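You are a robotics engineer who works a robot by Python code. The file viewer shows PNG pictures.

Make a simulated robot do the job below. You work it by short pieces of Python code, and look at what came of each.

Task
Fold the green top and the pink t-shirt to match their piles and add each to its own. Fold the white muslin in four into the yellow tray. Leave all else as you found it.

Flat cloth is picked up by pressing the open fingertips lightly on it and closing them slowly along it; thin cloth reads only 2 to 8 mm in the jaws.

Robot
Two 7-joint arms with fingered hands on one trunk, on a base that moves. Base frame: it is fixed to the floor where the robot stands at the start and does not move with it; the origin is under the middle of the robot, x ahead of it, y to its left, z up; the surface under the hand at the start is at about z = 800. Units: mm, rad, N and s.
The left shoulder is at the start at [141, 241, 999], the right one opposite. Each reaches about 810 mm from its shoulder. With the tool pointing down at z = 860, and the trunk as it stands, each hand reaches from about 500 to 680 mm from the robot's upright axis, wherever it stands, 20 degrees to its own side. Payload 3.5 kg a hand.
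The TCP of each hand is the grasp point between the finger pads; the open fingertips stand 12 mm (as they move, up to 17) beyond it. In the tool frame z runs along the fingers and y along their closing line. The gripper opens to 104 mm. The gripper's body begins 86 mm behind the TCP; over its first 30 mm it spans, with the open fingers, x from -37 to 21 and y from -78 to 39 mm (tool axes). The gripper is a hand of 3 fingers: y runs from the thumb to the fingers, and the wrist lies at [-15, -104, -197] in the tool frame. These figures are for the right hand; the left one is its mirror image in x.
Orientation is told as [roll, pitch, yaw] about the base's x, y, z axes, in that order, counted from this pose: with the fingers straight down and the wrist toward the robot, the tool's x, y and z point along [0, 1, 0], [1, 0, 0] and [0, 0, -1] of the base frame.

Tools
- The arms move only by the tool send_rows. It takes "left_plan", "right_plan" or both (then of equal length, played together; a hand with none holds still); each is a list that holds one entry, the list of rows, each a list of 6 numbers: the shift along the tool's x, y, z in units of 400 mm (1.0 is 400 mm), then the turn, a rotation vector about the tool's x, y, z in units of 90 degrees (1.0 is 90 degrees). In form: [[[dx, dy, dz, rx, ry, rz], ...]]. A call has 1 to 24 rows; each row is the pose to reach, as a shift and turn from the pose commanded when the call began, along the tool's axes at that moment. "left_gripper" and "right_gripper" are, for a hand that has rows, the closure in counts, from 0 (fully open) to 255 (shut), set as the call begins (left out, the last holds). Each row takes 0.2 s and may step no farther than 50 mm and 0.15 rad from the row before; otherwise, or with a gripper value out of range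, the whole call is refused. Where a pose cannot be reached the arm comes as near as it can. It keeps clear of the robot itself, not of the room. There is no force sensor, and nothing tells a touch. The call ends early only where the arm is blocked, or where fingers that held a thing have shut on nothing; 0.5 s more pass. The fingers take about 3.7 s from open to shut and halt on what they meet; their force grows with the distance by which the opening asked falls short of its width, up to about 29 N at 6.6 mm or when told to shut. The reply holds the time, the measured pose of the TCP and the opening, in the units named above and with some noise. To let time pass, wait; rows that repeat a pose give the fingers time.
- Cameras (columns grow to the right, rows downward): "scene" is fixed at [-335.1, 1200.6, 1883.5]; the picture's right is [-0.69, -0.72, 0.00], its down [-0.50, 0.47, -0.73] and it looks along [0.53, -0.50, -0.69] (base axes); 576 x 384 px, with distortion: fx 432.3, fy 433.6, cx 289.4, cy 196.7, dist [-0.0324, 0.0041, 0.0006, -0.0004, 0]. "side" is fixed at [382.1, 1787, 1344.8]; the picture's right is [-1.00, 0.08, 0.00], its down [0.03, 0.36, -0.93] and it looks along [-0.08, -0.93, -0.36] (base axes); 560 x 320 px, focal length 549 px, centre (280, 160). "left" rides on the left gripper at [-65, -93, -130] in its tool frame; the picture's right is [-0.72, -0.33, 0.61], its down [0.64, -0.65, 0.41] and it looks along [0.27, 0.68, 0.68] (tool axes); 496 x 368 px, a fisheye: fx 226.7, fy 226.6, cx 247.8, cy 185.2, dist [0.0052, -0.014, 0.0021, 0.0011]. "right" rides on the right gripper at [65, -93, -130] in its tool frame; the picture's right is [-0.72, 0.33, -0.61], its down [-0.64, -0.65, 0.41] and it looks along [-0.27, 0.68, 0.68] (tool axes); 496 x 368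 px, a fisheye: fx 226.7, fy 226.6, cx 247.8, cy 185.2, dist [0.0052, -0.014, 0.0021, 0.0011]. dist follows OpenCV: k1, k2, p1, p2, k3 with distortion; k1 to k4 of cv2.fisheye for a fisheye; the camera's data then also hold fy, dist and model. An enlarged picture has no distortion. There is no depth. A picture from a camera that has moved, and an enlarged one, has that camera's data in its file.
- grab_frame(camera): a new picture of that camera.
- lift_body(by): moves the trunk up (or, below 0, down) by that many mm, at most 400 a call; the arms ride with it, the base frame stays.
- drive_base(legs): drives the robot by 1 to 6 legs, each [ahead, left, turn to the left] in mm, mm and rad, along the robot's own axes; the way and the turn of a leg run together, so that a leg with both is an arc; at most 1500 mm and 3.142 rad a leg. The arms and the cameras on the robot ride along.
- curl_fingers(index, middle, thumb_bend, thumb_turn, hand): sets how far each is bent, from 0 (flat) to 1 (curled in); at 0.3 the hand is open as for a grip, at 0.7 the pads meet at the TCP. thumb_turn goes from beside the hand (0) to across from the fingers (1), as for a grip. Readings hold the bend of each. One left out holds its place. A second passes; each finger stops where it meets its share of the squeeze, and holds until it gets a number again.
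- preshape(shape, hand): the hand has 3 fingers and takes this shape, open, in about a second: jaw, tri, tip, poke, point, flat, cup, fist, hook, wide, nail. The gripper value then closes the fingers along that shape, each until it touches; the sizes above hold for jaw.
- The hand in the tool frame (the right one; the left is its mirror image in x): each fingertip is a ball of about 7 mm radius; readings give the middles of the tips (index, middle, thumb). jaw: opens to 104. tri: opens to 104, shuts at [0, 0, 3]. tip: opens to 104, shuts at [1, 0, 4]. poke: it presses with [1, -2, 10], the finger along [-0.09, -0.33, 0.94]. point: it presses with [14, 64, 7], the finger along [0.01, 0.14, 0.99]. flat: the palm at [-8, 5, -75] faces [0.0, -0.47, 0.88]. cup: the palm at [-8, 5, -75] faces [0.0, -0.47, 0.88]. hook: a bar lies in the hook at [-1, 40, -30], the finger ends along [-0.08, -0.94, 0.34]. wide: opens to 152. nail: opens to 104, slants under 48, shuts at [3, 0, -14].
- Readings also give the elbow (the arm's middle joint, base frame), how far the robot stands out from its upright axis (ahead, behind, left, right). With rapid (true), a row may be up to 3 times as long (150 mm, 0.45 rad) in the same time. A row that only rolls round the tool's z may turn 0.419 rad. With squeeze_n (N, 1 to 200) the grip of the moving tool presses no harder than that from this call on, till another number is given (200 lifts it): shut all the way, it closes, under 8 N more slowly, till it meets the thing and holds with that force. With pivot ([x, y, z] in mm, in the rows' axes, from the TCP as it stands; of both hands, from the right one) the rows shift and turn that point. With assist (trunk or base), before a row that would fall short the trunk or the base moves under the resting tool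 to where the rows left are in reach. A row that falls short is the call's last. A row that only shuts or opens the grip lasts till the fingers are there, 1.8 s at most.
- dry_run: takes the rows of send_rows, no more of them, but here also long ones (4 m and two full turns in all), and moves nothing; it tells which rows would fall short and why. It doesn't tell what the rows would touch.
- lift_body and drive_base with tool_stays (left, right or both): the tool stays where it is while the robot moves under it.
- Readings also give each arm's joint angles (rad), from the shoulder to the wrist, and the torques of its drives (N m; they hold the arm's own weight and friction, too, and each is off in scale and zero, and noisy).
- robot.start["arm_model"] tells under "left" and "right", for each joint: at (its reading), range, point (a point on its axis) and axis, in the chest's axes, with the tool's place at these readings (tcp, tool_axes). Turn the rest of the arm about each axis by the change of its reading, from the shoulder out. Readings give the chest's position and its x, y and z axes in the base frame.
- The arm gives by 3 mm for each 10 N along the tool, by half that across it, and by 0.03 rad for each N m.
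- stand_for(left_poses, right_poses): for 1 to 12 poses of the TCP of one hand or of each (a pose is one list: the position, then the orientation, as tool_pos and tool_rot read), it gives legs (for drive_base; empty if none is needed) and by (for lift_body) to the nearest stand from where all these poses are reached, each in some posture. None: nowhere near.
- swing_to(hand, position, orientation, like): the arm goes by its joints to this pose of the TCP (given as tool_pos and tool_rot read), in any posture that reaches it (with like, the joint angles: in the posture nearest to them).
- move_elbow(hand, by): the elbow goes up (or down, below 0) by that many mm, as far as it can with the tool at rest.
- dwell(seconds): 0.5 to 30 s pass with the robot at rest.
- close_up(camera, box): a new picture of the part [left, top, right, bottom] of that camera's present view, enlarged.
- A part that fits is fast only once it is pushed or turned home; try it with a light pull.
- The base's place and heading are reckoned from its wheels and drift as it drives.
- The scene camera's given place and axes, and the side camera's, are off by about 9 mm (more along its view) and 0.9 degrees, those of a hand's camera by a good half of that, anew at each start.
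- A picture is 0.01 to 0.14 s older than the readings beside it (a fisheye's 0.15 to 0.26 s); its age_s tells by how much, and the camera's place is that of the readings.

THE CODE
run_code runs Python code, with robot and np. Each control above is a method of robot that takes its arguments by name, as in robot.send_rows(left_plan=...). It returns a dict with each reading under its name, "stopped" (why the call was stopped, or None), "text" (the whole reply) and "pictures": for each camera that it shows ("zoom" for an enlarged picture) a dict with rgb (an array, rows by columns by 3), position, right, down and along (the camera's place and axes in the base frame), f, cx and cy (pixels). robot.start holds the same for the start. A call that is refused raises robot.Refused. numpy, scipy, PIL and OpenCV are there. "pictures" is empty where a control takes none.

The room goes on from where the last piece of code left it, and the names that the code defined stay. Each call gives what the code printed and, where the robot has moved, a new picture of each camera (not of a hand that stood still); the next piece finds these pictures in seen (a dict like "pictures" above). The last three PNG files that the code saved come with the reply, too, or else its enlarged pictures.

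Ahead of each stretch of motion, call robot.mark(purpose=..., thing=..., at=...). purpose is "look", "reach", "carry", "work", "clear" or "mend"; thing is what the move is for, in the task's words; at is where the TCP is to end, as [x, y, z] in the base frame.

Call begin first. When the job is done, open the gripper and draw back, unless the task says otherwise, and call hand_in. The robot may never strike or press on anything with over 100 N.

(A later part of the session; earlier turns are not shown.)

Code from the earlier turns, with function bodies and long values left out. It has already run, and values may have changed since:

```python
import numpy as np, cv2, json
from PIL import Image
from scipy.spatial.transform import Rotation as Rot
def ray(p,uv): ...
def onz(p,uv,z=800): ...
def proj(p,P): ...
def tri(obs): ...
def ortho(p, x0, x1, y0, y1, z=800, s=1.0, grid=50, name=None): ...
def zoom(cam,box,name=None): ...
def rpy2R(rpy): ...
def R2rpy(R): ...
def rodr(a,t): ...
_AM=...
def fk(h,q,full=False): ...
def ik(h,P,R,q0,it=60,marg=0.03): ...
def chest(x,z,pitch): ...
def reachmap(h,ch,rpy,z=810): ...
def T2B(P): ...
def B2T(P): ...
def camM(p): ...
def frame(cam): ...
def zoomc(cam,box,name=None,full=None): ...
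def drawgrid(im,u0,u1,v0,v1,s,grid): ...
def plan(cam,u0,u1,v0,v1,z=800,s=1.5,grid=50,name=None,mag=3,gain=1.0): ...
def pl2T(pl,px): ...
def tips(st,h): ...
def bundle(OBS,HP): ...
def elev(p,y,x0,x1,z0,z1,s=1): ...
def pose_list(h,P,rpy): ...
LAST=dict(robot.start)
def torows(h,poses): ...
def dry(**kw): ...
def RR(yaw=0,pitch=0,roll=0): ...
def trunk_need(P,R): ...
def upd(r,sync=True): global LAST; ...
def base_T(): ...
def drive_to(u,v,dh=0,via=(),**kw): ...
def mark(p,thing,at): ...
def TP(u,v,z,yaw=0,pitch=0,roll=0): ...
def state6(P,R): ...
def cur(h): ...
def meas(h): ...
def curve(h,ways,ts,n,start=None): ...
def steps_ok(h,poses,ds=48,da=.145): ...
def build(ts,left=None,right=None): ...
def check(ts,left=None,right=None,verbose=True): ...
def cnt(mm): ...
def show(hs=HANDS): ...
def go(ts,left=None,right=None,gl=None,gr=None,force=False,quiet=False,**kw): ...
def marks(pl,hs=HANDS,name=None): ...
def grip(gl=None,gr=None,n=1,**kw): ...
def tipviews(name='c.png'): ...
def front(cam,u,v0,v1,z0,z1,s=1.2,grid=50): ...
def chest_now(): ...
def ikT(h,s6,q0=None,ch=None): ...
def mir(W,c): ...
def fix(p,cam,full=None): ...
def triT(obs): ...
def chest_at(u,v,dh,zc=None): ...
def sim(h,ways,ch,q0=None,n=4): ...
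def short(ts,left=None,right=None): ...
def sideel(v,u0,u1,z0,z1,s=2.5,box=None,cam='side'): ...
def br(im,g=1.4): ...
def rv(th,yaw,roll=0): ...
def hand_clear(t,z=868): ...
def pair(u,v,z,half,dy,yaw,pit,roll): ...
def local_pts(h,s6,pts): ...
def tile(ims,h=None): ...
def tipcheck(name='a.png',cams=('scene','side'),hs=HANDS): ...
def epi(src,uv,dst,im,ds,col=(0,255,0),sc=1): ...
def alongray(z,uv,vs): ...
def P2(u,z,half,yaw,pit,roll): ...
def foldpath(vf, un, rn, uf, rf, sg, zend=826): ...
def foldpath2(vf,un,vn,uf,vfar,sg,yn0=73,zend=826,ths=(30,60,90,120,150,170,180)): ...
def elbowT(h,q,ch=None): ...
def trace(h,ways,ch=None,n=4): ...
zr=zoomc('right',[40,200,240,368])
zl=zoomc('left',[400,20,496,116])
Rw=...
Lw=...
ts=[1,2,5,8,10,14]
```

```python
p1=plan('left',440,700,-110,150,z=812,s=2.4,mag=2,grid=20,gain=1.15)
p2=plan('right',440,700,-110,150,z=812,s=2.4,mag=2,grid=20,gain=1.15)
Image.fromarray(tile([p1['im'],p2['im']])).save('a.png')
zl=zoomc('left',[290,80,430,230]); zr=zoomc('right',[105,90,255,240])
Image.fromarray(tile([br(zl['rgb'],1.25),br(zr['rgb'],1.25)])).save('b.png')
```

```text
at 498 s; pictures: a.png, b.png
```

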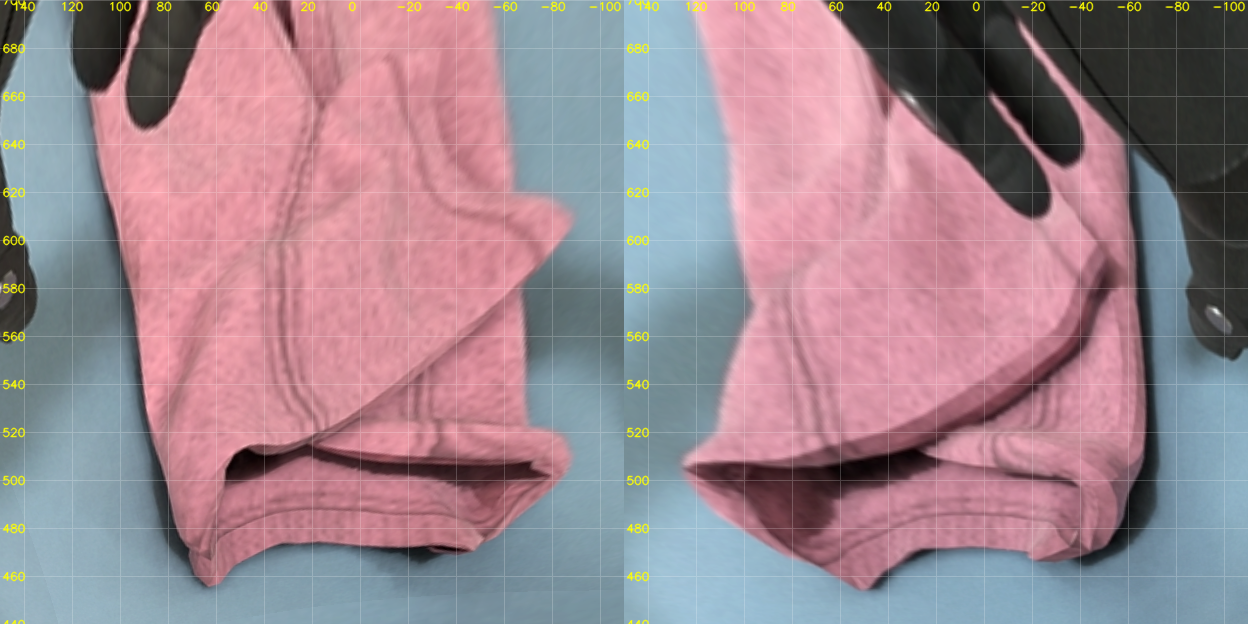

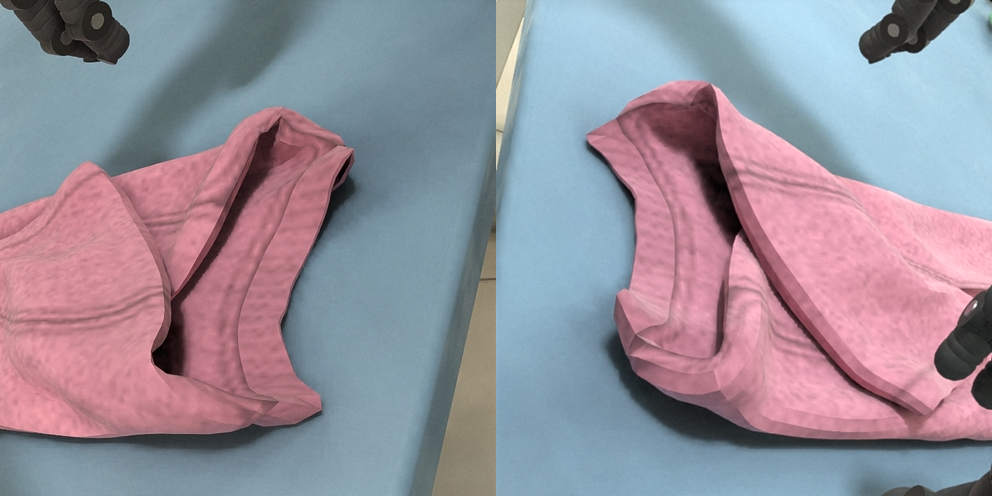

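```python
def HP(s,z,th,half=54,yaw=22,c=(486,9),dy=7.4):
    a=np.radians(dy); u=c[0]+s*np.cos(a); v=c[1]+s*np.sin(a); out=[]
    for sg in (1,-1):
        R=Rot.from_euler('z',dy,degrees=True).as_matrix()@Rot.from_euler('y',th,degrees=True).as_matrix()@RR(-sg*yaw,0,0); e=np.degrees(R2rpy(R))
        out.append([u-sg*half*np.sin(a),v+sg*half*np.cos(a),z,e[2],e[1],e[0]])
    return out
W=[HP(15,868,-10,66),HP(-1,846,-6,55),HP(-2,815,-4),HP(3,813,-4),HP(18,880,-4),HP(55,935,0),HP(112,968,6)]
for w in W: print(np.round(w[0]),np.round(w[1]))
print(check([4,6,8,9,12,15,18],[w[0] for w in W],[w[1] for w in W]))
print(LAST['right_joint angles'],LAST['left_joint angles'])
trace('right',[w[1] for w in W])
```

```text
[492.  76. 868. -15.  -9.   4.] [509. -55. 868.  30.  -9.  -4.]
[478.  63. 846. -15.  -6.   2.] [492. -46. 846.  30.  -6.  -2.]
[477.  62. 815. -15.  -4.   2.] [491. -45. 815.  29.  -4.  -2.]
[482.  63. 813. -15.  -4.   2.] [496. -44. 813.  29.  -4.  -2.]
[497.  65. 880. -15.  -4.   2.] [511. -42. 880.  29.  -4.  -2.]
[534.  70. 935. -15.   0.   0.] [547. -37. 935.  29.   0.   0.]
[590.  77. 968. -15.   6.  -2.] [604. -30. 968.  30.   6.   2.]
rows 22 ["left hand would fall short: row 5, 6, 7, 8, 9, 10, 11 (row 5: the arm would meet the robot's body; short by 13.0 mm and 0.035 rad; another posture of the arm reaches the last pose; with assist the robot looks for a place from which the rows are in reach)", 'right hand would fall short: row 4, 5, 6, 7, 8, 9, 10, 11, 12, 13, 14, 15, 16, 17, 18, 19, 20, 21, 22 (row 4: joint 4, 5, 7 at its end (1 is at the shoulder); short by 12.0 mm and 0.105 rad; another posture of the arm reaches the last pose; with assist the robot looks for a place from which the rows are in reach)']
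False
[0.229, 0.756, -0.422, 2.335, -2.238, 1.051, 3.002] [0.709, 0.948, -1.15, 2.456, 0.243, -1.047, 0.864]
NO [-0.04  0.16 -0.29  2.51 -2.86  1.47  3.  ] elbow [ 194. -254.  885.] wrist [ 407. -170. 1046.]
NO [-0.07  0.15 -0.31  2.46 -2.86  1.46  3.  ] elbow [ 185. -251.  886.] wrist [ 409. -163. 1028.]
NO [-0.1   0.17 -0.32  2.37 -2.86  1.37  3.  ] elbow [ 177. -256.  888.] wrist [ 414. -160. 1000.]
NO [-0.08  0.17 -0.32  2.35 -2.86  1.37  3.  ] elbow [ 182. -255.  887.] wrist [ 419. -158.  998.]
NO [ 0.08  0.06 -0.29  2.46 -2.86  1.67  3.  ] elbow [ 232. -225.  882.] wrist [ 432. -156. 1065.]
NO [ 0.38 -0.07 -0.25  2.37 -2.86  1.97  3.  ] elbow [ 320. -186.  899.] wrist [ 480. -146. 1125.]
NO [ 0.64 -0.13 -0.22  2.07 -2.86  2.01  3.  ] elbow [ 388. -168.  935.] wrist [ 557. -127. 1155.]
at 498 s; pictures: scene, side
```

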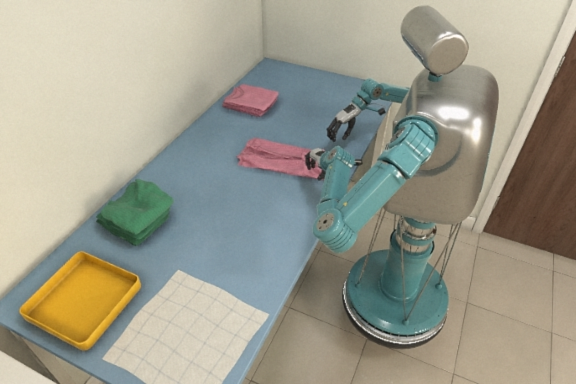

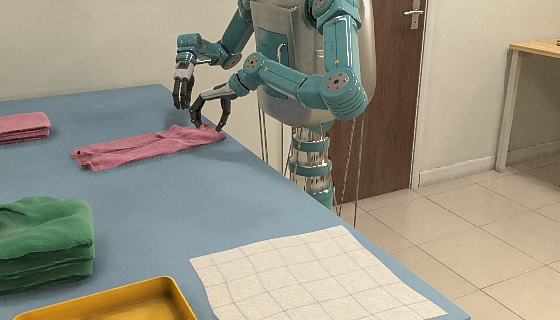

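```python
q0=np.array(LAST['right_joint angles']); qL=np.array(LAST['left_joint angles'])
print(_AM['left']['rng'])
tgt=[515,-75,872,34,-10,-3]
seed=np.array([0.6,0.9,-1.05,2.45,0.3,-1.05,0.7])
q1,ok=ikT('right',tgt,seed); print(ok,np.round(q1,2))
c,C=chest_now()
for a in np.linspace(0,1,11):
    P,R,pts,_=fk('right',q0+(q1-q0)*a,True)
    ex=np.array([[0,0,12],[0,60,0],[0,-60,0],[65,-93,-130]])
    print(round(a,1),np.round(B2T(c+(P+ex@R.T)@C.T)).tolist(),'elbow',np.round(B2T(c+C@pts[3])))
```

```text
[[-1.15192  2.96706]
 [-0.40143  2.56563]
 [-2.56563  2.56563]
 [ 0.03491  2.51327]
 [-2.86234  2.86234]
 [-2.00713  2.00713]
 [-3.00197  3.00197]]
False [ 0.59  0.82 -1.06  2.51  0.21 -1.29  0.77]
0.0 [[538.0, -96.0, 863.0], [569.0, -51.0, 889.0], [503.0, -146.0, 860.0], [413.0, -161.0, 978.0]] elbow [ 268. -413.  960.]
0.1 [[521.0, -34.0, 912.0], [539.0, 9.0, 952.0], [498.0, -87.0, 893.0], [403.0, -148.0, 989.0]] elbow [ 275. -414.  962.]
0.2 [[508.0, 8.0, 971.0], [517.0, 40.0, 1022.0], [494.0, -41.0, 936.0], [396.0, -132.0, 1002.0]] elbow [ 282. -414.  964.]
0.3 [[507.0, 27.0, 1028.0], [512.0, 47.0, 1086.0], [496.0, -12.0, 982.0], [394.0, -114.0, 1018.0]] elbow [ 289. -414.  967.]
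0.4 [[521.0, 29.0, 1072.0], [526.0, 38.0, 1132.0], [508.0, 0.0, 1020.0], [397.0, -98.0, 1034.0]] elbow [ 296. -415.  969.]
0.5 [[547.0, 20.0, 1092.0], [555.0, 21.0, 1152.0], [528.0, -1.0, 1037.0], [404.0, -83.0, 1047.0]] elbow [ 302. -415.  972.]
0.6 [[576.0, 6.0, 1082.0], [590.0, 5.0, 1141.0], [549.0, -11.0, 1030.0], [415.0, -72.0, 1052.0]] elbow [ 309. -416.  975.]
0.7 [[596.0, -9.0, 1043.0], [619.0, -8.0, 1100.0], [559.0, -25.0, 998.0], [423.0, -64.0, 1045.0]] elbow [ 315. -417.  978.]
0.8 [[596.0, -25.0, 984.0], [629.0, -16.0, 1035.0], [550.0, -44.0, 950.0], [423.0, -61.0, 1026.0]] elbow [ 321. -418.  982.]
0.9 [[569.0, -45.0, 918.0], [612.0, -25.0, 957.0], [517.0, -71.0, 899.0], [409.0, -65.0, 1002.0]] elbow [ 326. -418.  985.]
1.0 [[518.0, -74.0, 860.0], [564.0, -42.0, 882.0], [467.0, -108.0, 861.0], [381.0, -79.0, 980.0]] elbow [ 332. -419.  989.]
at 498 s; pictures: none, as the robot has not moved
```

```python
for bu in (125,110):
    ch=chest_at(bu,10,0)
    W=[HP(5,862,-8,64,24),HP(-1,846,-6,55,24),HP(-2,815,-4,54,24),HP(3,813,-4,54,24),HP(18,880,-4,54,24),HP(55,935,0,54,24),HP(112,968,6,54,24)]
    print(bu,sim('left',[w[0] for w in W],ch)); print('   ',sim('right',[w[1] for w in W],ch,q0=q1))
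```

```text
125 ['ok(j4 2.44 m4 0.08)', 'ok(j4 2.39 m4 0.13)', 'ok(j4 2.31 m4 0.20)', 'ok(j4 2.29 m4 0.22)', 'ok(j4 2.40 m4 0.11)', 'ok(j4 2.33 m6 0.14)', 'ok(j4 2.08 m6 0.15)']
    ['ok(j4 2.41 m4 0.10)', 'ok(j4 2.37 m4 0.14)', 'ok(j4 2.29 m4 0.22)', 'ok(j4 2.27 m4 0.24)', 'ok(j4 2.36 m4 0.15)', 'ok(j4 2.25 m4 0.26)', 'ok(j4 1.95 m6 0.31)']
110 ['ok(j4 2.40 m4 0.12)', 'ok(j4 2.35 m4 0.16)', 'ok(j4 2.27 m4 0.24)', 'ok(j4 2.26 m4 0.26)', 'ok(j4 2.36 m4 0.16)', 'ok(j4 2.28 m6 0.18)', 'ok(j4 2.02 m6 0.20)']
    ['ok(j4 2.36 m4 0.15)', 'ok(j4 2.33 m4 0.19)', 'ok(j4 2.25 m4 0.26)', 'ok(j4 2.23 m4 0.29)', 'ok(j4 2.31 m4 0.20)', 'ok(j4 2.20 m4 0.32)', 'ok(j4 1.89 m6 0.35)']
at 498 s; pictures: none, as the robot has not moved
```

```python
drive_to(113,10,0)
tgt=HP(5,872,-8,70,26)[1]
qq,ok=ikT('right',tgt,q1); print(ok,np.round(qq,2),np.round(tgt))
P,R=TP(*tgt)
r=upd(robot.swing_to(hand='right',position=[float(x) for x in P],orientation=[float(x) for x in R2rpy(R)],like=[float(x) for x in qq]))
print(r['stopped']); show(); print(LAST['right_joint angles'])
W=[HP(-1,846,-6,55,24),HP(-2,815,-4,54,24),HP(3,813,-4,54,24),HP(18,880,-4,54,24),HP(55,935,0,54,24),HP(112,968,6,54,24)]
print(check([3,5,6,9,12,15],[w[0] for w in W],[w[1] for w in W]))
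```

```text
base [106.7   5.6   0. ] stopped None
True [ 0.7   0.64 -1.08  2.38  0.28 -1.41  0.73] [500. -60. 872.  34.  -7.  -4.]
None
left at [496.1, 115.0, 874.9, -35.1, -14.3, 0.2] err [0.0, 0.0, 0.0] gap 39.8 tips [[-5.9, 27.4, 3.6], [10.6, 26.6, 4.3], [0.3, -28.8, 3.8]] elbow [296.0, 479.0, 1024.0]
right at [499.2, -59.7, 871.4, 33.8, -7.3, -3.5] err [0.0, 0.0, 0.0] gap 40.7 tips [[5.6, 27.1, 3.4], [-10.7, 27.7, 3.8], [-0.2, -27.5, 3.4]] elbow [322.0, -391.0, 970.0]
[0.67, 0.637, -1.056, 2.384, 0.269, -1.408, 0.709]
rows 18 OK
True
at 503 s; pictures: scene, right, left, side
```

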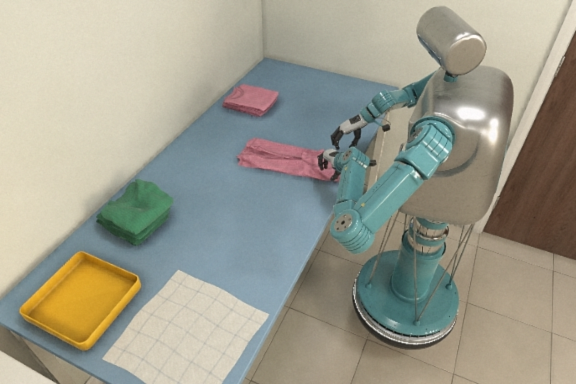

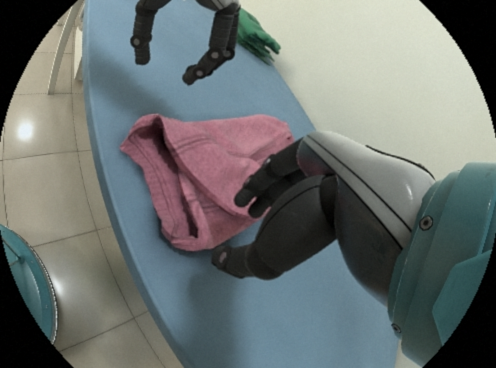

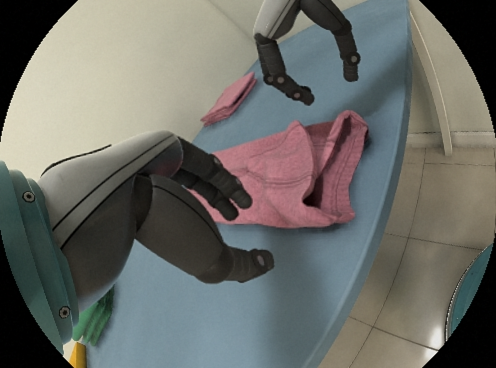

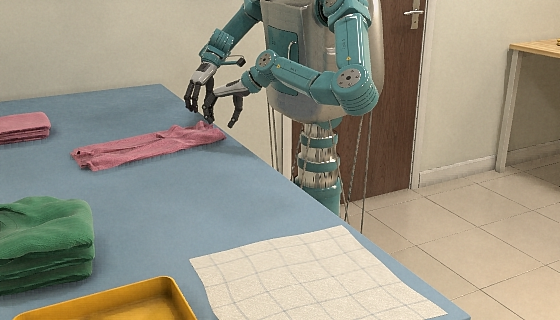

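```python
zl=zoomc('left',[270,95,400,245]); zr=zoomc('right',[105,100,255,265])
w=HP(0,814,-4,56,24); g=29
out=[]
for z_ in (zl,zr):
    im=br(z_['rgb'],1.3).copy()
    for h,s6,m in (('left',w[0],-1),('right',w[1],1)):
        for zz,col in ((0,(255,255,0)),(-22,(0,255,255))):
            p=local_pts(h,s6,[[6*m,g,10+zz],[-11*m,g,10+zz],[0,-g,10+zz]])
            for q in proj(z_,T2B(p)): cv2.circle(im,(int(q[0]),int(q[1])),6,col,2)
            if zz==0 and z_ is zl: print(h,p.tolist())
    out.append(im)
Image.fromarray(tile(out)).save('a.png')
```

```text
left [[505.5, 50.6, 805.7], [510.3, 66.9, 806.2], [451.8, 72.9, 802.2]]
right [[515.5, -26.2, 805.7], [524.3, -40.7, 806.2], [469.2, -61.5, 802.2]]
at 503 s; pictures: a.png
```

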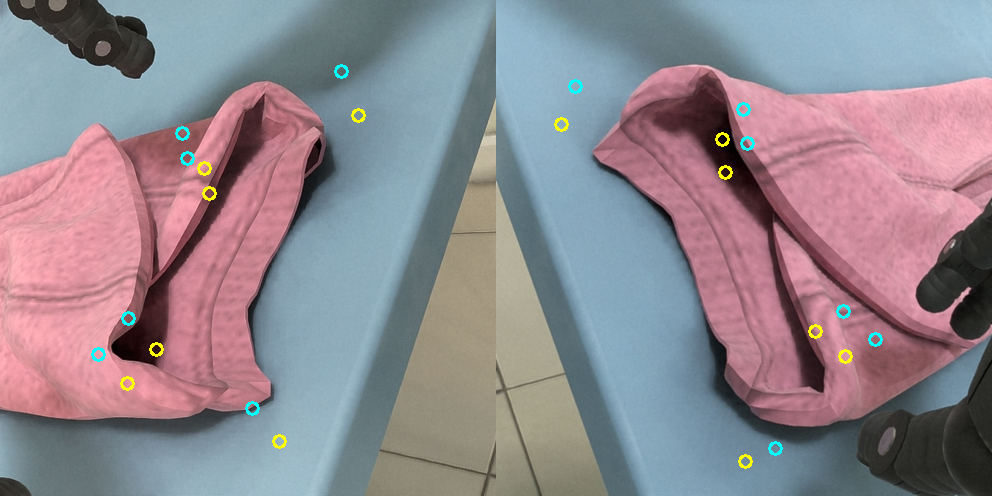

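```python
def HP2(s,z,th,half=56,yaw=24,dl=7):
    w=HP(s,z,th,half,yaw); w[0][0]+=dl; return w
W=[HP2(1,856,-5,60),HP2(0,832,-3),HP2(0,814.5,-2)]
go([3,5,7],[w[0] for w in W],[w[1] for w in W],gl=50,gr=44,quiet=True)
W=[HP2(3,813.2,-2),HP2(6,813.2,-2)]
go([3,8],[w[0] for w in W],[w[1] for w in W],gl=0,gr=0)
tipviews()
```

```text
left at [490.6, 64.8, 815.8, -16.5, -2.0, 0.7] err [-1.1, -0.5, 2.6] gap 0.0 tips [[-6.1, 7.4, 5.6], [14.7, 4.5, 2.5], [-1.4, -8.3, 3.4]] elbow [328.0, 376.0, 953.0]
right at [497.9, -45.4, 815.9, 31.3, -2.0, -0.9] err [-1.3, 0.3, 2.7] gap 0.0 tips [[5.7, 3.5, 3.8], [-10.1, 3.4, 4.5], [0.7, -11.2, 4.0]] elbow [315.0, -371.0, 952.0]
at 509 s; pictures: scene, right, left, side, c.png
```

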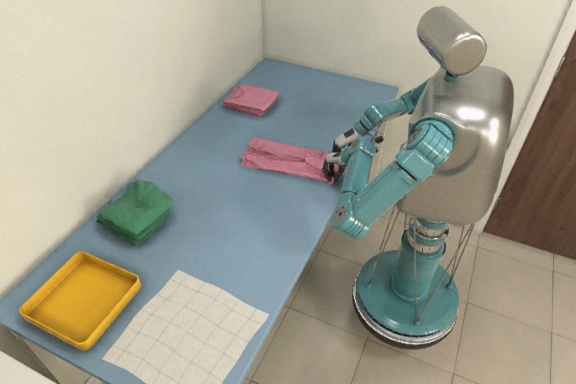

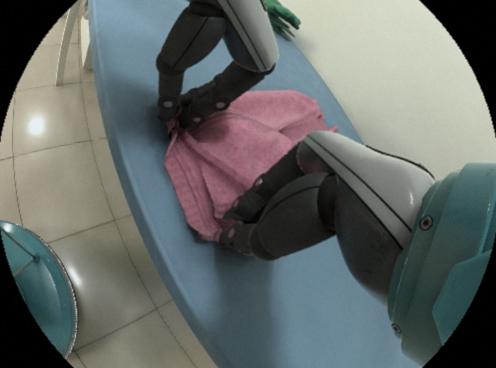

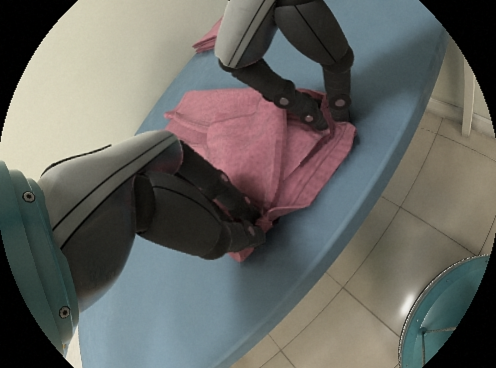

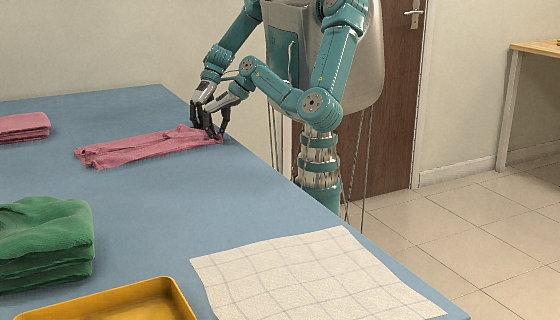

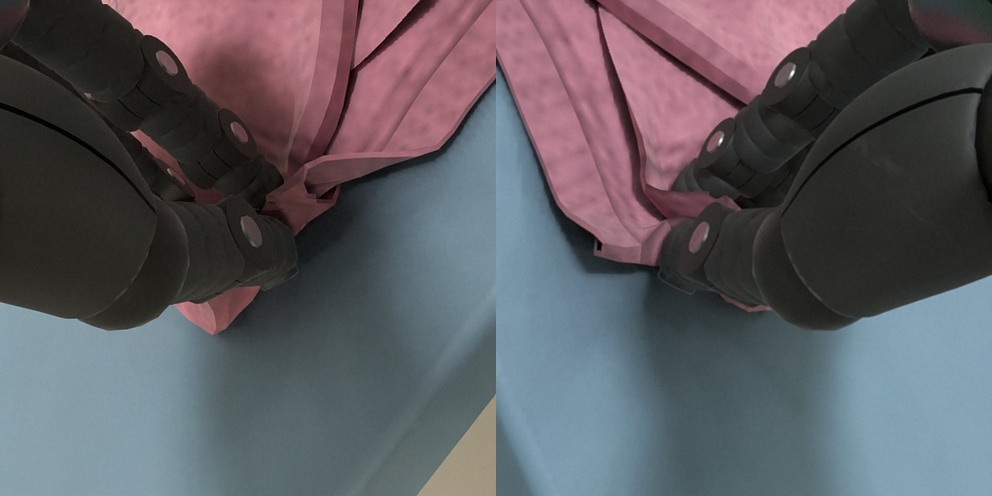

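```python
mark('work','pink t-shirt',[850,58,836])
W=[HP2(14,860,-2,57),HP2(45,920,0,58,24,6),HP2(105,962,6,58,24,4)]
go([3,6,9],[w[0] for w in W],[w[1] for w in W],quiet=True)
drive_to(255,30,0); show()
pl=plan('scene',600,920,-120,240,z=812,s=1.9,mag=4,gain=1.2,name='a.png')
Image.fromarray(sideel(60,600,920,790,1020,s=2.2)).save('b.png')
```

```text
base [253.9  36.4  -0.4] stopped None
left at [733.2, 102.7, 962.1, -17.2, 5.5, -2.6] err [0.0, 0.0, 0.0] gap 0.0 tips [[-6.6, 6.8, 4.9], [13.5, 1.4, 3.1], [-1.1, -7.2, 3.9]] elbow [565.0, 371.0, 1022.0]
right at [744.0, -12.2, 962.7, 31.1, 5.4, 2.4] err [0.0, 0.0, 0.0] gap 0.0 tips [[5.7, 3.5, 3.8], [-10.1, 3.4, 4.5], [0.7, -11.2, 4.0]] elbow [571.0, -291.0, 1027.0]
at 514 s; pictures: scene, right, left, side, a.png, b.png
```

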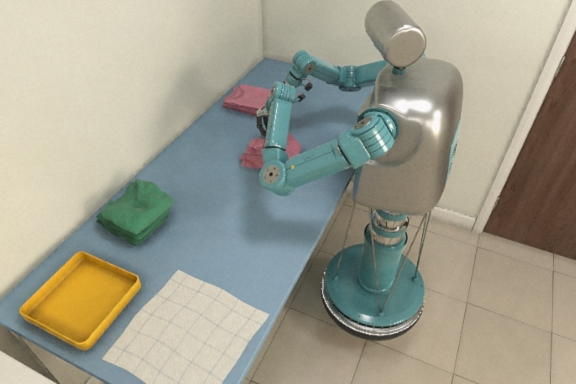

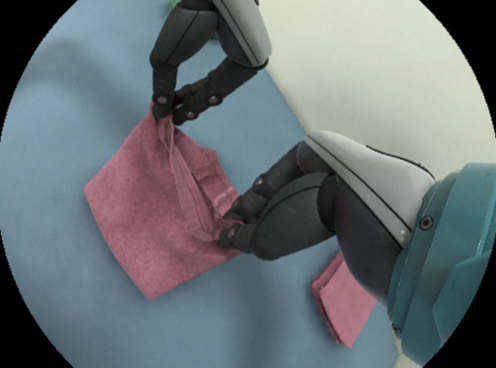

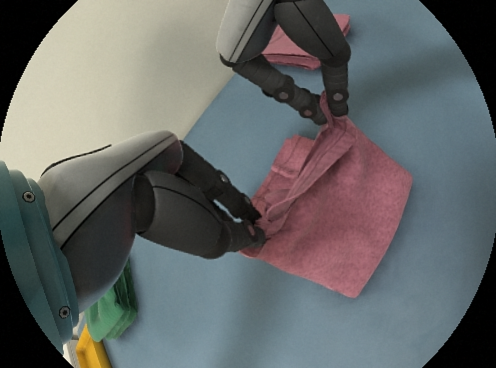

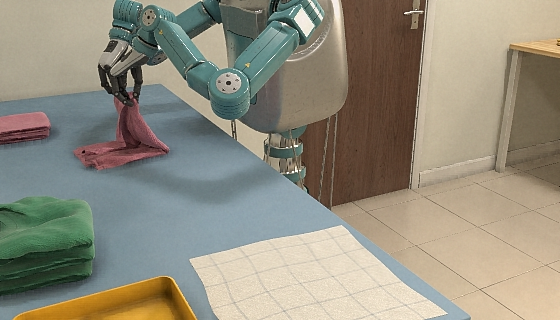

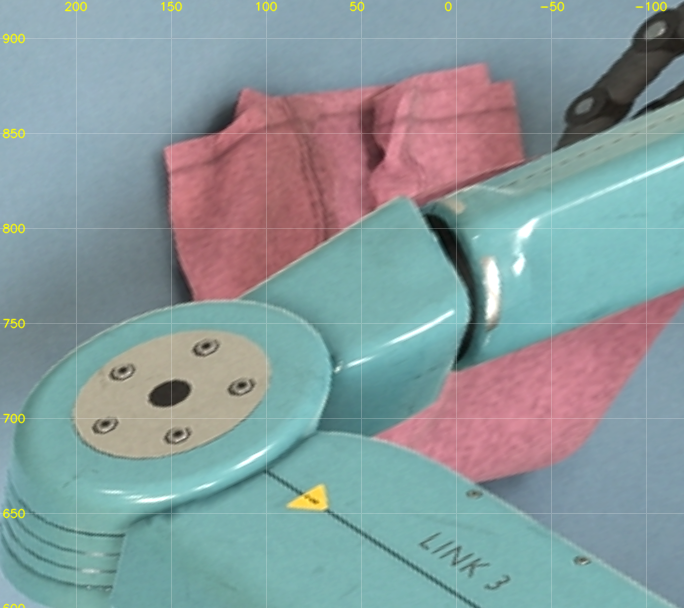

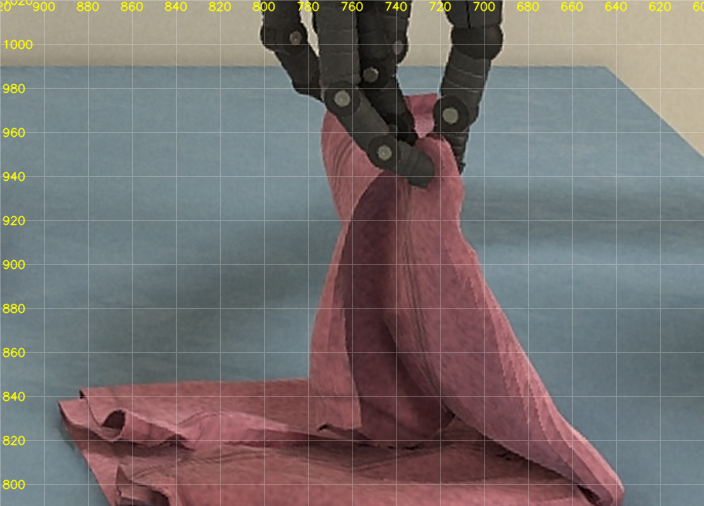

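```python
def HP3(s,z,th,half=58):
    w=HP(s,z,th,half,24,c=(486,12)); w[0][0]+=3; return w
W=[HP3(305,935,18),HP3(350,882,31),HP3(366,842,38)]
if check([3,6,9],[w[0] for w in W],[w[1] for w in W]):
    go([3,6,9],[w[0] for w in W],[w[1] for w in W])
    p1=plan('left',620,920,-90,200,z=820,s=2.0,mag=1,grid=20,gain=1.15)
    p2=plan('right',620,920,-90,200,z=820,s=2.0,mag=1,grid=20,gain=1.15)
    Image.fromarray(tile([p1['im'],p2['im']])).save('a.png')
    Image.fromarray(sideel(130,600,920,790,920,s=2.8)).save('b.png')
```

```text
rows 9 ['right hand would fall short: row 7, 8, 9 (row 7: the arm is stretched; short by 12.0 mm and 0.035 rad; the last pose is in reach with the trunk moved by -200.0 mm; with assist the robot looks for a place from which the rows are in reach)']
at 514 s; pictures: scene, side
```

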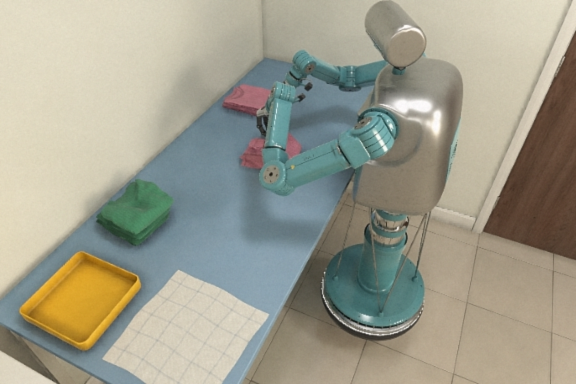

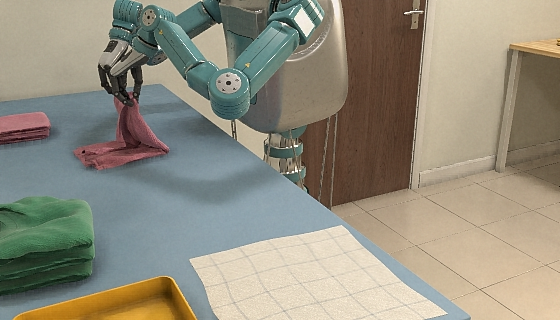

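```python
for zc in (1187,1150,1119,1090):
  for th in (38,32):
    W=[HP3(305,935,18),HP3(350,882,th-7),HP3(366,842,th)]
    ch=chest_at(254,36,-0.4,zc)
    print(zc,th,sim('left',[w[0] for w in W],ch)[-1],sim('right',[w[1] for w in W],ch)[-1])
```

```text
1187 38 NO(j4 0.20 m4 0.16) NO(j4 0.42 m2 0.29)
1187 32 ok(j4 0.73 m2 0.49) NO(j4 0.11 m4 0.07)
1150 38 ok(j4 0.73 m6 0.41) NO(j4 0.33 m2 0.25)
1150 32 ok(j4 0.96 m6 0.43) ok(j4 0.33 m2 0.24)
1119 38 ok(j4 0.91 m6 0.30) NO(j4 0.16 m4 0.12)
1119 32 ok(j4 1.10 m6 0.33) ok(j4 0.67 m2 0.36)
1090 38 ok(j4 1.03 m6 0.21) ok(j4 0.52 m2 0.30)
1090 32 ok(j4 1.20 m6 0.24) ok(j4 0.84 m6 0.33)
at 514 s; pictures: none, as the robot has not moved
```

```python
r=upd(robot.lift_body(by=-70,tool_stays='both')); print(r['stopped'],LAST['chest position'])
W=[HP3(305,935,18),HP3(350,882,28),[HP3(364,842,37)[0],HP3(364,842,34)[1]]]
if check([3,6,9],[w[0] for w in W],[w[1] for w in W]):
    go([3,6,9],[w[0] for w in W],[w[1] for w in W])
    p1=plan('left',620,920,-90,200,z=820,s=2.0,mag=1,grid=20,gain=1.15)
    p2=plan('right',620,920,-90,200,z=820,s=2.0,mag=1,grid=20,gain=1.15)
    Image.fromarray(tile([p1['im'],p2['im']])).save('a.png')
    Image.fromarray(sideel(130,600,920,790,920,s=2.8)).save('b.png')
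```

```text
None [295.9, 154.1, 1117.1]
rows 9 OK
left at [841.8, 116.8, 841.0, -21.9, 33.5, -17.0] err [-0.7, 0.4, -1.0] gap 0.0 tips [[-6.6, 6.8, 4.9], [13.5, 1.4, 3.1], [-1.2, -7.8, 3.9]] elbow [637.0, 308.0, 1014.0]
right at [854.5, 1.4, 841.6, 35.6, 30.5, 15.3] err [0.0, -0.0, -0.4] gap 0.0 tips [[5.7, 2.8, 3.8], [-10.1, 3.4, 4.5], [0.7, -11.2, 4.0]] elbow [644.0, -171.0, 1048.0]
at 518 s; pictures: scene, right, left, side, a.png, b.png
```

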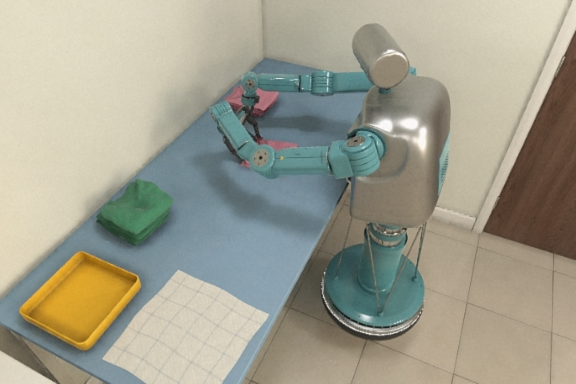

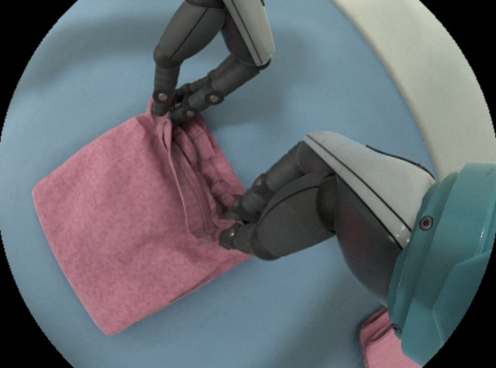

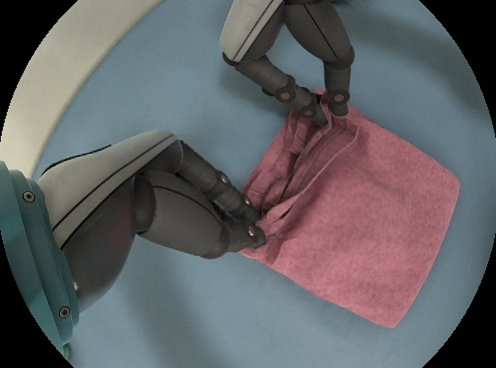

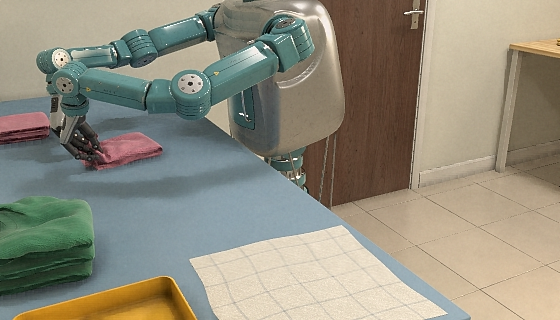

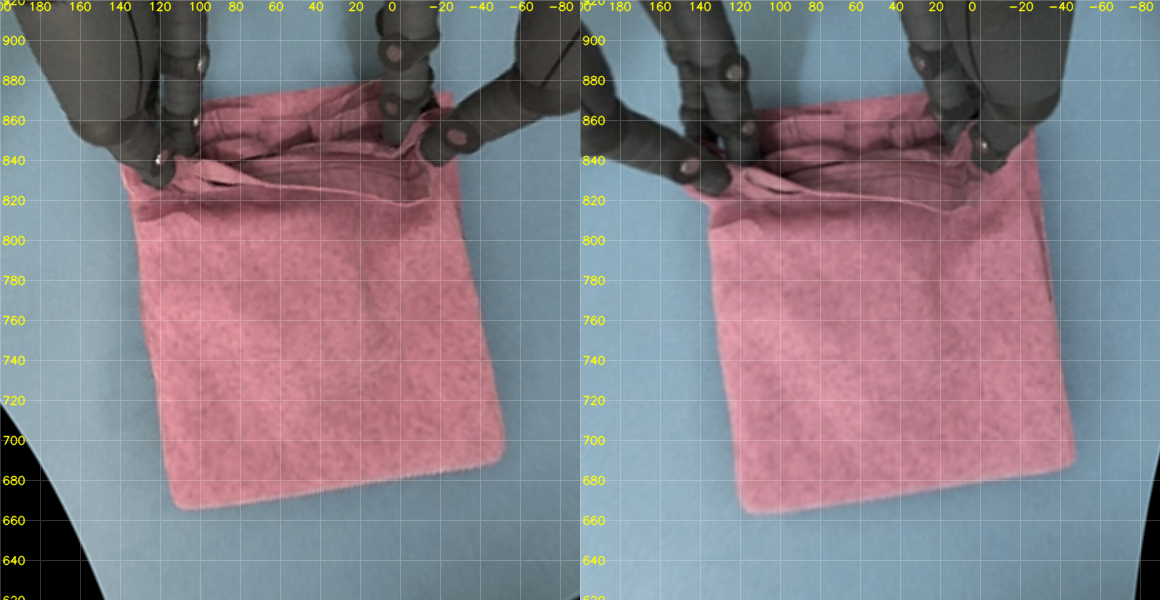

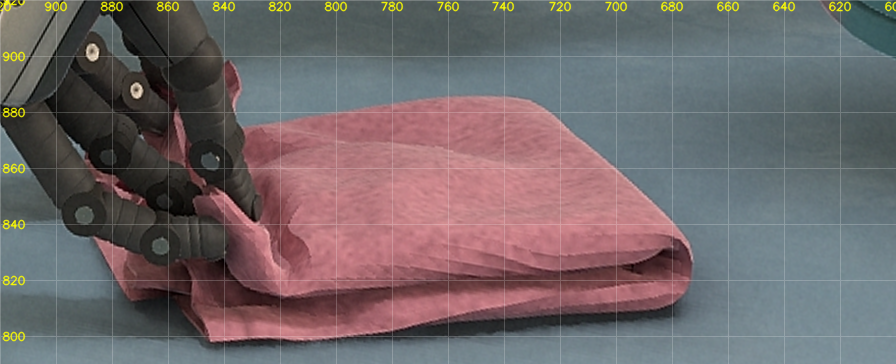

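```python
W=[HP3(368,839,36)[0],HP3(368,839,32)[1]]
go([1],[W[0]],[W[1]],quiet=True)
mark('clear','pink t-shirt',[890,62,880])
grip(26,26)
W=[HP3(374,846,22),HP3(392,843,6),HP3(412,843,0),HP3(414,880,-8,75)]
ts=[2,5,7,10]
if check(ts,[w[0] for w in W],[w[1] for w in W]):
    go(ts,[w[0] for w in W],[w[1] for w in W])
    p1=plan('left',620,920,-90,200,z=822,s=2.0,mag=1,grid=20,gain=1.15)
    p2=plan('right',620,920,-90,200,z=822,s=2.0,mag=1,grid=20,gain=1.15)
    Image.fromarray(tile([p1['im'],p2['im']])).save('a.png')
    Image.fromarray(sideel(130,600,920,790,920,s=2.8)).save('b.png')
```

```text
t 520.2 stopped None
left at [846.4, 117.5, 838.1, -21.6, 32.4, -16.5] err [-0.0, 0.6, -0.9] gap 25.5 tips [[-6.6, 19.6, 4.2], [10.7, 21.4, 4.2], [-0.1, -20.5, 3.0]] elbow [637.0, 308.0, 1013.0]
right at [858.2, 1.6, 838.3, 35.1, 29.1, 14.4] err [-0.2, -0.3, -0.7] gap 27.6 tips [[6.2, 19.8, 3.4], [-11.4, 21.1, 3.8], [0.3, -20.8, 2.9]] elbow [644.0, -175.0, 1044.0]
rows 11 OK
left at [889.8, 140.0, 878.8, -16.9, -7.1, 3.3] err [-0.1, 0.3, -1.2] gap 26.0 tips [[-6.6, 19.6, 4.2], [10.7, 21.4, 4.2], [-0.1, -20.5, 3.0]] elbow [601.0, 391.0, 984.0]
right at [906.2, -9.7, 878.4, 31.7, -7.1, -3.3] err [0.0, -0.6, -1.6] gap 27.4 tips [[6.2, 19.8, 3.4], [-11.4, 21.1, 3.8], [0.3, -20.8, 2.9]] elbow [620.0, -286.0, 999.0]
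at 523 s; pictures: scene, right, left, side, a.png, b.png
```

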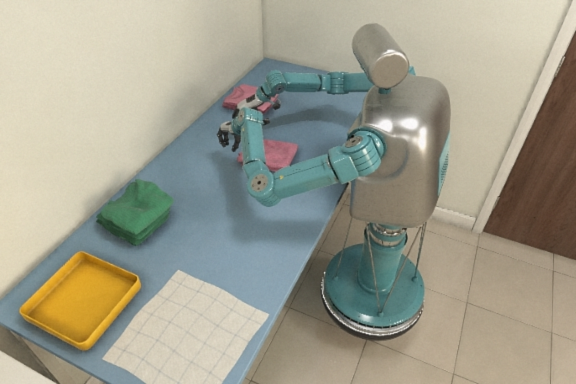

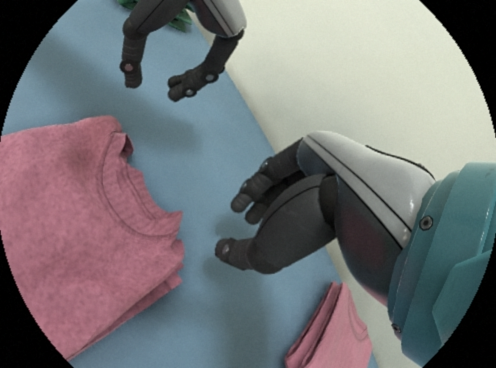

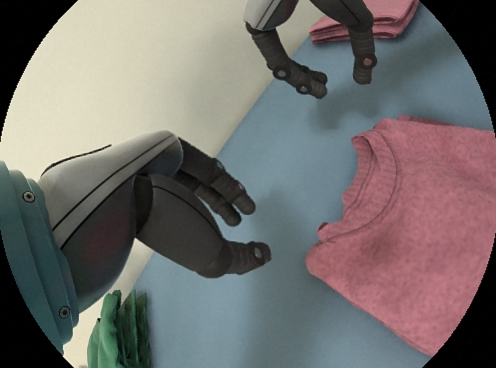

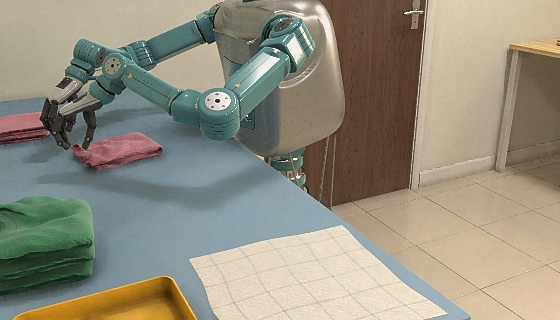

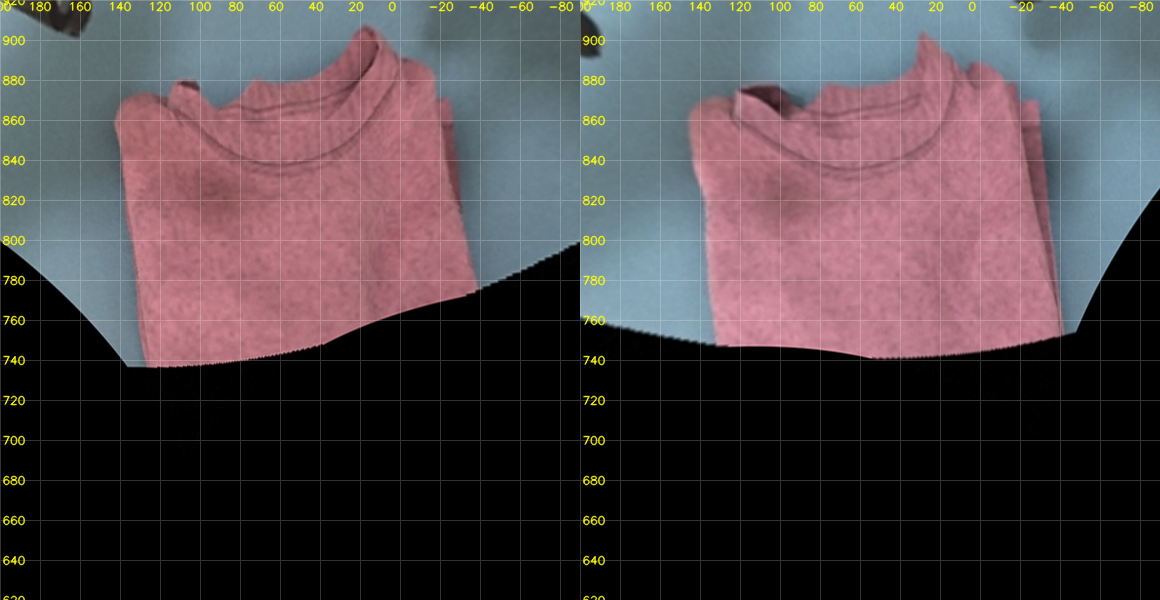

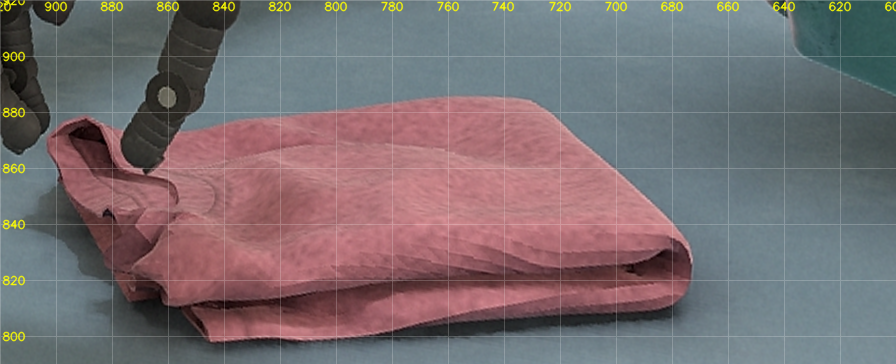

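```python
pl=plan('scene',860,1180,-420,-120,z=843,s=2.0,mag=5,gain=1.15,grid=20)
p2=plan('right',860,1180,-420,-120,z=843,s=2.0,mag=2,gain=1.15,grid=20)
p3=plan('left',860,1180,-420,-120,z=843,s=2.0,mag=2,gain=1.15,grid=20)
Image.fromarray(tile([pl['im'],p2['im'],p3['im']])).save('a.png')
for bv,dh in ((-200,0),(-200,-5),(-180,-6)):
    ch=chest_at(262,bv,dh,1117)
    Ws=[pair(900,-273,1010,70,0,85,-12,32),pair(960,-273,990,70,0,85,-16,38),pair(1020,-273,930,70,0,85,-20,45),pair(1062,-273,868,70,0,85,-20,52)]
    print(bv,dh,sim('left',[w[0] for w in Ws],ch)); print('     ',sim('right',[w[1] for w in Ws],ch))
```

```text
-200 0 ['ok(j4 1.56 m2 0.82)', 'ok(j4 1.35 m2 0.76)', 'ok(j4 1.02 m2 0.63)', 'ok(j4 0.51 m2 0.37)']
      ['ok(j4 1.63 m4 0.88)', 'ok(j4 1.41 m2 1.06)', 'ok(j4 1.10 m2 0.89)', 'ok(j4 0.69 m4 0.65)']
-200 -5 ['ok(j4 1.68 m4 0.83)', 'ok(j4 1.48 m2 0.91)', 'ok(j4 1.19 m2 0.81)', 'ok(j4 0.83 m2 0.62)']
      ['ok(j4 1.52 m4 0.99)', 'ok(j4 1.28 m2 0.89)', 'ok(j4 0.92 m2 0.71)', 'NO(j4 0.20 m4 0.16)']
-180 -6 ['ok(j4 1.67 m4 0.84)', 'ok(j4 1.48 m2 0.89)', 'ok(j4 1.19 m2 0.79)', 'ok(j4 0.82 m2 0.62)']
      ['ok(j4 1.49 m6 0.99)', 'ok(j4 1.24 m2 0.89)', 'ok(j4 0.86 m2 0.70)', 'NO(j4 0.31 m4 0.27)']
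at 523 s; pictures: a.png
```

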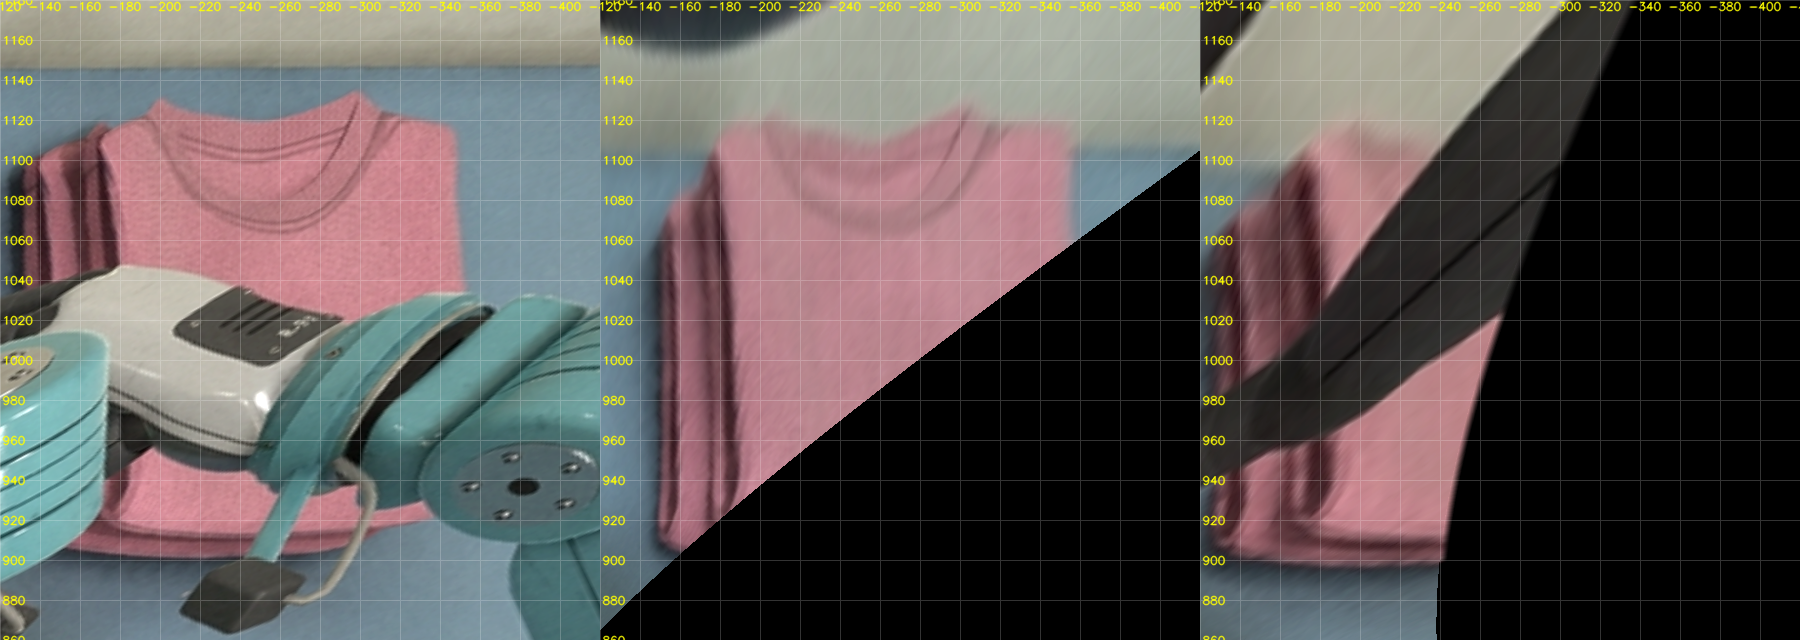

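```python
mark('reach','pink t-shirt',[823,54,815])
W=[pair(865,60,882,90,7.5,50,-8,12),pair(826,54,866,84,7.5,82,-8,23),pair(823,54,848,80,7.5,85,-8,25)]
ts=[4,8,10]
if check(ts,[w[0] for w in W],[w[1] for w in W]):
    go(ts,[w[0] for w in W],[w[1] for w in W],gl=52,gr=52)
    zl=zoomc('left',[190,130,380,320]); zr=zoomc('right',[116,130,306,320]); w=pair(823,54,815.5,78,7.5,85,-8,25); out=[]
    for z_,h,s6,m in ((zl,'left',w[0],-1),(zr,'right',w[1],1)):
        im=br(z_['rgb'],1.25).copy()
        for zz,col in ((0,(255,255,0)),(18,(0,255,255))):
            p=local_pts(h,s6,[[6*m,33,10],[-11*m,33,10],[0,-33,10]])+[0,0,zz]
            for q in proj(z_,T2B(p)): cv2.circle(im,(int(q[0]),int(q[1])),6,col,2)
            if zz==0: print(h,p.tolist())
        out.append(im)
    Image.fromarray(tile(out)).save('a.png')
```

```text
rows 12 OK
left at [812.3, 133.7, 847.0, -77.6, -7.8, 24.7] err [-0.2, 0.4, -1.0] gap 49.9 tips [[-6.0, 32.1, 4.3], [11.5, 32.4, 3.5], [0.6, -34.6, 3.1]] elbow [551.0, 468.0, 993.0]
right at [833.4, -25.0, 847.2, 92.5, -8.2, -25.0] err [-0.0, 0.3, -0.8] gap 50.8 tips [[6.2, 33.0, 3.5], [-11.3, 32.9, 3.6], [0.5, -33.8, 2.3]] elbow [579.0, -360.0, 986.0]
left [[819.1, 97.6, 808.6], [833.9, 101.9, 815.7], [810.1, 162.9, 801.9]]
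right [[830.5, 10.9, 808.6], [845.9, 10.5, 815.7], [838.8, -54.5, 801.9]]
at 526 s; pictures: scene, right, left, side, a.png
```

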